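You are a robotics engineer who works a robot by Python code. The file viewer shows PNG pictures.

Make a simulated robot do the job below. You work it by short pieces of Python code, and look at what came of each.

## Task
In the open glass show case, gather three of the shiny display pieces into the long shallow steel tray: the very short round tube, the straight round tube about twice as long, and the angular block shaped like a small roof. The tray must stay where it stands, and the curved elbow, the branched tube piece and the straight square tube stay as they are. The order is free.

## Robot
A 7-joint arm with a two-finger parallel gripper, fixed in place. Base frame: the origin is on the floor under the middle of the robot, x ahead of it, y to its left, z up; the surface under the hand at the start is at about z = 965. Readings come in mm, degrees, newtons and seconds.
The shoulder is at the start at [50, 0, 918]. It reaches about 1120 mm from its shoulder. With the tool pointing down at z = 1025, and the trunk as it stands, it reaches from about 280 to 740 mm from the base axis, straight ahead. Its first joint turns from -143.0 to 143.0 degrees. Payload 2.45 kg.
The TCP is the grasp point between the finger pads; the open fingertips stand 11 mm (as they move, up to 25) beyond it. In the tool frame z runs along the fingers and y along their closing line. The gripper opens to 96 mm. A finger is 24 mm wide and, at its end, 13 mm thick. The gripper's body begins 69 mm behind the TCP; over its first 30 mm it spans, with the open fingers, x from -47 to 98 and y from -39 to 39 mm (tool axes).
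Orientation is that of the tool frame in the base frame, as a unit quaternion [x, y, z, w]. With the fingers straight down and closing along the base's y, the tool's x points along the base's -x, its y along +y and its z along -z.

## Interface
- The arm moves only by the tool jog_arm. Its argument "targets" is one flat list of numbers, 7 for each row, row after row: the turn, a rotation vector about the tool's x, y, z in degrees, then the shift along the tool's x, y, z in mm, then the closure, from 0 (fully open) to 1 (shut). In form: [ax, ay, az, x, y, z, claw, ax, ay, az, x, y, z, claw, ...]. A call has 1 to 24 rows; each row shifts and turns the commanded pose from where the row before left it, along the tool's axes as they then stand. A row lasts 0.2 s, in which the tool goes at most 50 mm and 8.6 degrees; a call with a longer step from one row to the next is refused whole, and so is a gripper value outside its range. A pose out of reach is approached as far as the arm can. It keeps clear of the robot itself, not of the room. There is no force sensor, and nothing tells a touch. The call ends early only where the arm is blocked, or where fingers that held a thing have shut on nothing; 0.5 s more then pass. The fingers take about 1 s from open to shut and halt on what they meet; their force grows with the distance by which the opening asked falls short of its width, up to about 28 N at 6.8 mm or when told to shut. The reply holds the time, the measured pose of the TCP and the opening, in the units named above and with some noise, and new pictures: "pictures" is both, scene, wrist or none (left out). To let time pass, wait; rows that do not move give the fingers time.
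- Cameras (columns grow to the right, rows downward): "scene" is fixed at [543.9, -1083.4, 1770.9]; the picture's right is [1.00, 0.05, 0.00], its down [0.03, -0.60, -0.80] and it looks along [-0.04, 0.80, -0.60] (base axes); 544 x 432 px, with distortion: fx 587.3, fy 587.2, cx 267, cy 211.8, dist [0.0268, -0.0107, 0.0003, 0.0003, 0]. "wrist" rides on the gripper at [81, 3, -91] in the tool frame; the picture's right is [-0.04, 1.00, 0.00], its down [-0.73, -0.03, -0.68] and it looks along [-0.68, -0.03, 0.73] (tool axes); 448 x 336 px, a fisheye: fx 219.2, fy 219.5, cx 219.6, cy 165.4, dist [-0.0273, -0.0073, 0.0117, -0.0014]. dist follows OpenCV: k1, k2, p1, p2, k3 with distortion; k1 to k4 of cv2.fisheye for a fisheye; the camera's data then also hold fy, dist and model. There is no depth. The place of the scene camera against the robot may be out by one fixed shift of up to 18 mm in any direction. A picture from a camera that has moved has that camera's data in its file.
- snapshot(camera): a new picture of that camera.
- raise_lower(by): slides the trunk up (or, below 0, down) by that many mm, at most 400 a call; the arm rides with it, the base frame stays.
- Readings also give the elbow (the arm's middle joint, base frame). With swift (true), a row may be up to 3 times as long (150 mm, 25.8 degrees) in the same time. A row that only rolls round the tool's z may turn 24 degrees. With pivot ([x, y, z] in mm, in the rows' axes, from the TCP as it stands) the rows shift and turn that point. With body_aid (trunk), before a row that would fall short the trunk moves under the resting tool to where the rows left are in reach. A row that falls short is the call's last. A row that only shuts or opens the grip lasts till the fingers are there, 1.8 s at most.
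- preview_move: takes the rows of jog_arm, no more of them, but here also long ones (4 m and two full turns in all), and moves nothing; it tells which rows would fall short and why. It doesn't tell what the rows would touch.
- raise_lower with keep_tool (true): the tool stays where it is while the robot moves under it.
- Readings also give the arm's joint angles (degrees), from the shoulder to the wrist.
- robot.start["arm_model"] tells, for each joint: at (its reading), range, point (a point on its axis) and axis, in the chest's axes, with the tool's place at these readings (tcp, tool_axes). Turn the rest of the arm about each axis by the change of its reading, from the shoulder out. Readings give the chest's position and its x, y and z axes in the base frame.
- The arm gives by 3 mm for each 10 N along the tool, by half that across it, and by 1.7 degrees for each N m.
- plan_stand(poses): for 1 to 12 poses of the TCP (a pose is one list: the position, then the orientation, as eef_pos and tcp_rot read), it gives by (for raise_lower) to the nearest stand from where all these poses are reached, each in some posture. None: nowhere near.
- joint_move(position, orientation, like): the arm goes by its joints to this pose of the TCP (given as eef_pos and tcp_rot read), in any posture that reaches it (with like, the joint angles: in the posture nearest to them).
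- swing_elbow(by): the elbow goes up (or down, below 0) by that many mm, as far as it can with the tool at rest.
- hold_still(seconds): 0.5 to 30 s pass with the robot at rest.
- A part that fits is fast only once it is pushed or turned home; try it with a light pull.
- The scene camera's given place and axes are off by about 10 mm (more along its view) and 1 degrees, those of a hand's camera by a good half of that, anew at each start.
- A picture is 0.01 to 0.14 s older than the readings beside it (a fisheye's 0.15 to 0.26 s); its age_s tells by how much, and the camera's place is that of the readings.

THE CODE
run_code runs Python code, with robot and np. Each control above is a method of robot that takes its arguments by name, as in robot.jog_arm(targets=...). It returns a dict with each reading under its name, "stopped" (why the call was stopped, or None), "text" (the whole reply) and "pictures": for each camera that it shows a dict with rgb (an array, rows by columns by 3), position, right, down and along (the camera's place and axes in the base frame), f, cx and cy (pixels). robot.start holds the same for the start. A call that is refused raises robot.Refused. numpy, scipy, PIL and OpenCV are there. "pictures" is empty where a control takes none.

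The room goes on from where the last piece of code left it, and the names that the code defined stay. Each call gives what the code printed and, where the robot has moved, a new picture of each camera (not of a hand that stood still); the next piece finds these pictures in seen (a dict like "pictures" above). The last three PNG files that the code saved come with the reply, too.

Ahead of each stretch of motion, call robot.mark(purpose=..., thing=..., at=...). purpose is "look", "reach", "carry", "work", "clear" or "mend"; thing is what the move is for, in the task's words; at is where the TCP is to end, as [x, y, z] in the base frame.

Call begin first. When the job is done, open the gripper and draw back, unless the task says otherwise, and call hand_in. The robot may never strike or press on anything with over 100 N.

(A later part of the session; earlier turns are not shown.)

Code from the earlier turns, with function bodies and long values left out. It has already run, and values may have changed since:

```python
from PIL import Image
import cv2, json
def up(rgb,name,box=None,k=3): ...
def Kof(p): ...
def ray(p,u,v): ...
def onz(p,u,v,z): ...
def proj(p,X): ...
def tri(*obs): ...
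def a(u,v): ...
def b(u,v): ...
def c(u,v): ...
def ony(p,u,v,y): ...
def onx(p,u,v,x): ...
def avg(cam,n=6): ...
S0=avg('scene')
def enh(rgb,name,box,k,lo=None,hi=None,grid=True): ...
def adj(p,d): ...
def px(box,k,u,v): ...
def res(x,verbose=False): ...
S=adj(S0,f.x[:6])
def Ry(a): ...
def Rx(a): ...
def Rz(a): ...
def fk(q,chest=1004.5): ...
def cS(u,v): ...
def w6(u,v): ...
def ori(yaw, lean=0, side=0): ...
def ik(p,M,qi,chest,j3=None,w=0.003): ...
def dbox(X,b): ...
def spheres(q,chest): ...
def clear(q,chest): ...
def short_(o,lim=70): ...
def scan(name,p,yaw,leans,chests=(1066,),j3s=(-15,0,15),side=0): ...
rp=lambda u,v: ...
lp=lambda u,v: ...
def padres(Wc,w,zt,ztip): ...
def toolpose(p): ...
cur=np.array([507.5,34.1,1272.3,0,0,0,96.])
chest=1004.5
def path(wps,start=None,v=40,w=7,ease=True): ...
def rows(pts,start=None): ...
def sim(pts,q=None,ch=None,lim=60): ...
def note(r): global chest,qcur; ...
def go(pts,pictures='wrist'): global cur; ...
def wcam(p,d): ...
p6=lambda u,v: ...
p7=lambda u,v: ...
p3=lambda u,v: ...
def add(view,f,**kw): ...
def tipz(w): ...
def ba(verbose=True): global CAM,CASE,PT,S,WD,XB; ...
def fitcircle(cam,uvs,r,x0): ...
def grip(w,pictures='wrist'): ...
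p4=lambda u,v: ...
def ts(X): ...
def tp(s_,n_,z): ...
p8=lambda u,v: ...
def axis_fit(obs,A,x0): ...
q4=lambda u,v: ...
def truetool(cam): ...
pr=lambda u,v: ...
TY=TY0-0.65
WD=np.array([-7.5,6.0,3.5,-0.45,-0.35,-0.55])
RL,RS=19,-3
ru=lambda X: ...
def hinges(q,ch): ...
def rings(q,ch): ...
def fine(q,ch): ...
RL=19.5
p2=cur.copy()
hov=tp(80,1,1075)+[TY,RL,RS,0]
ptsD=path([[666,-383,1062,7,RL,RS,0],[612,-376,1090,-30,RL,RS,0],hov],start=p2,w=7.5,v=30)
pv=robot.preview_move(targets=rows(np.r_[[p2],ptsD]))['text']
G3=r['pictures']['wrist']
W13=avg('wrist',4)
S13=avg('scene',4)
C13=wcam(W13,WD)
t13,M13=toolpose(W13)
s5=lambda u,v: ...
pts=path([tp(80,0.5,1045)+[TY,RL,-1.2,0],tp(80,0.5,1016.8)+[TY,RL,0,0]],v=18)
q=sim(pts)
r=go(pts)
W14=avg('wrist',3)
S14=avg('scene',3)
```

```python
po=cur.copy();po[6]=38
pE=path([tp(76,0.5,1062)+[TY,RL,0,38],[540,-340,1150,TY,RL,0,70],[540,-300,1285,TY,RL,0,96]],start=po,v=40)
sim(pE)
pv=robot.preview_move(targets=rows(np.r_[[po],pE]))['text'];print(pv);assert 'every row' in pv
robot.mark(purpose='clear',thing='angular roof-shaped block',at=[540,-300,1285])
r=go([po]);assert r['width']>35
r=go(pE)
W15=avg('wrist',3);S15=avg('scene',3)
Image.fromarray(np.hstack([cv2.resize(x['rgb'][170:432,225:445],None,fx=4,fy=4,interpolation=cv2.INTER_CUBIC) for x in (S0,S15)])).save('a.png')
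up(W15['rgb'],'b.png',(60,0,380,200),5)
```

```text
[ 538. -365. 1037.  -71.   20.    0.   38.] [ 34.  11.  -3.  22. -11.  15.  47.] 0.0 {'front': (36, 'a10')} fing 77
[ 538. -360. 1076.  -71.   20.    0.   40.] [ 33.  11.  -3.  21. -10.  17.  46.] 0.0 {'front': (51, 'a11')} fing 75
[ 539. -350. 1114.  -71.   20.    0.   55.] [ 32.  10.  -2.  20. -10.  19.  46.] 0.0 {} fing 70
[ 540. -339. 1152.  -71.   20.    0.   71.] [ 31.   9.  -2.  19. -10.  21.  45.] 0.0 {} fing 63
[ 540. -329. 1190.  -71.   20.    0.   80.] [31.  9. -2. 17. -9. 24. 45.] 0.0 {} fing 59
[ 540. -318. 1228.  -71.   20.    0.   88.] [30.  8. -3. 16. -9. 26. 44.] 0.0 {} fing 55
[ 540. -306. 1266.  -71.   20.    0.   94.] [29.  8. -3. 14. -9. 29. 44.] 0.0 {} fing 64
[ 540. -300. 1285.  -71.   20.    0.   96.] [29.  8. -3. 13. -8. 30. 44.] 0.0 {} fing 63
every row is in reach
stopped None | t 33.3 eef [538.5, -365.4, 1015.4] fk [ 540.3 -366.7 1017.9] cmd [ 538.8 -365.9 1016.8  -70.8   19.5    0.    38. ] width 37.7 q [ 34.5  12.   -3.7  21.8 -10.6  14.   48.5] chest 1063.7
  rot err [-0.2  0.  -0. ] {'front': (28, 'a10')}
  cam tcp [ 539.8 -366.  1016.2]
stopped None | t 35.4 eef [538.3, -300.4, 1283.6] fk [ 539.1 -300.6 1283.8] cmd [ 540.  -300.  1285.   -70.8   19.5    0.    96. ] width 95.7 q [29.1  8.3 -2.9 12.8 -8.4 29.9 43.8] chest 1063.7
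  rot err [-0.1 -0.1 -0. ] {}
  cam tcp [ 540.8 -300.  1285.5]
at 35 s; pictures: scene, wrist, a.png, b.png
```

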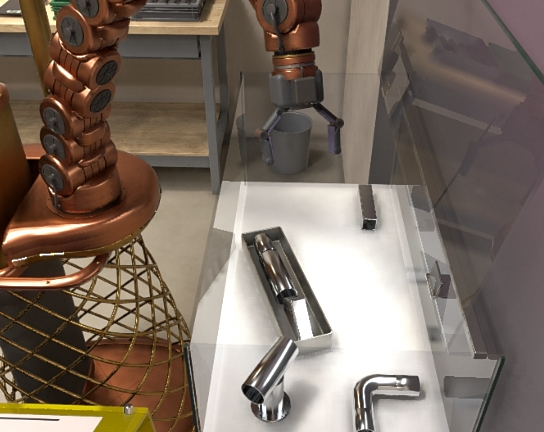

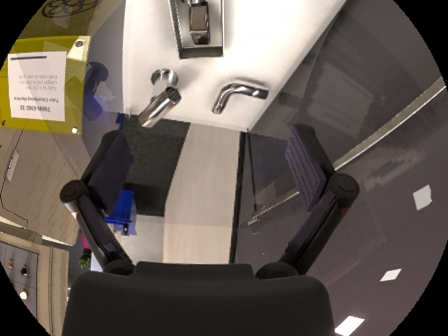

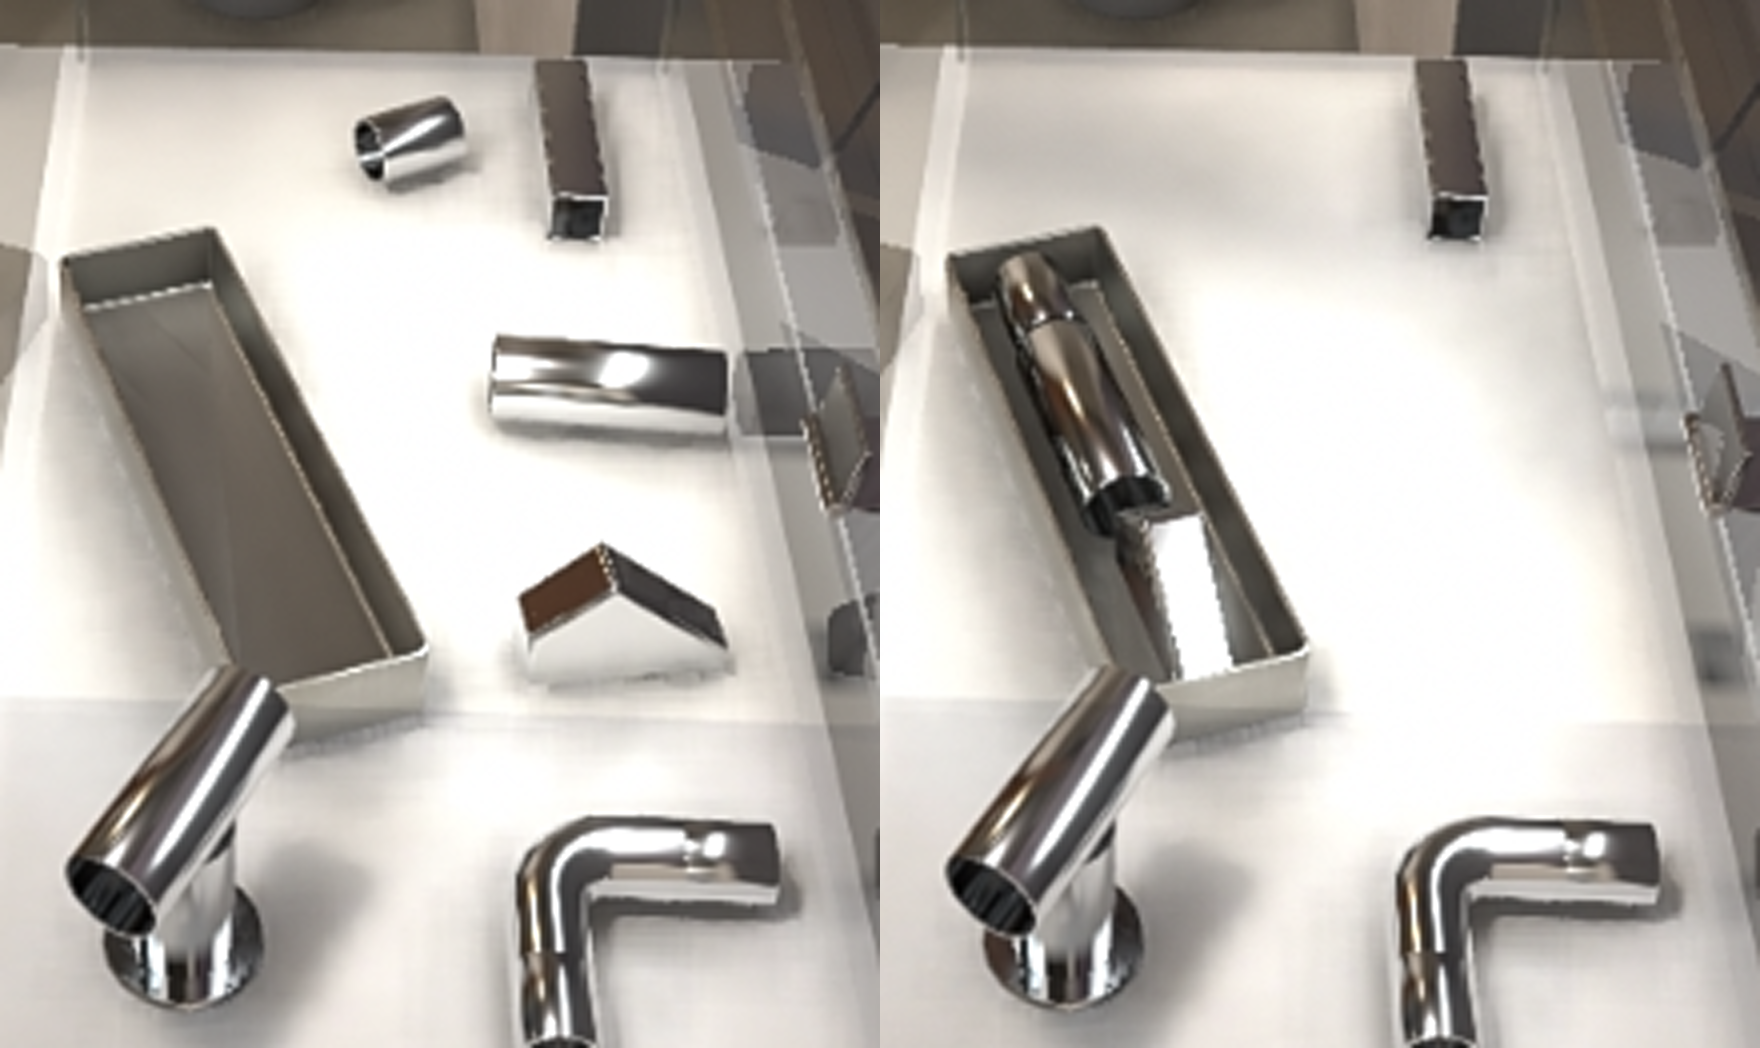

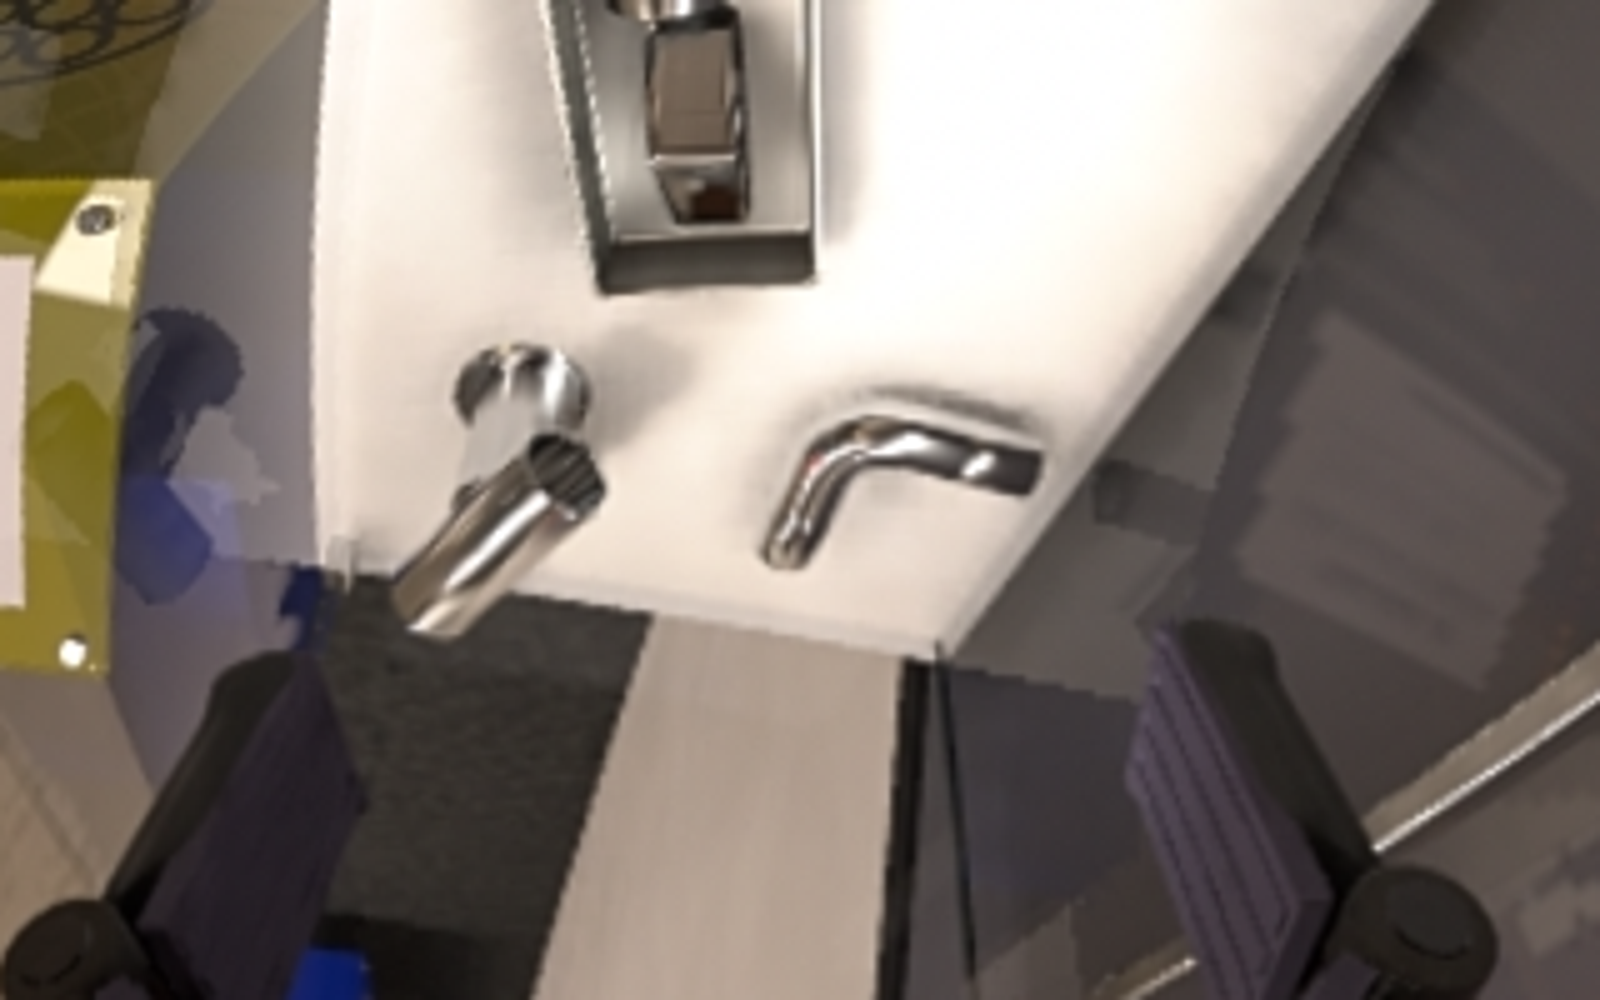

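Request:
hand_in()

```text
Handed in.
```

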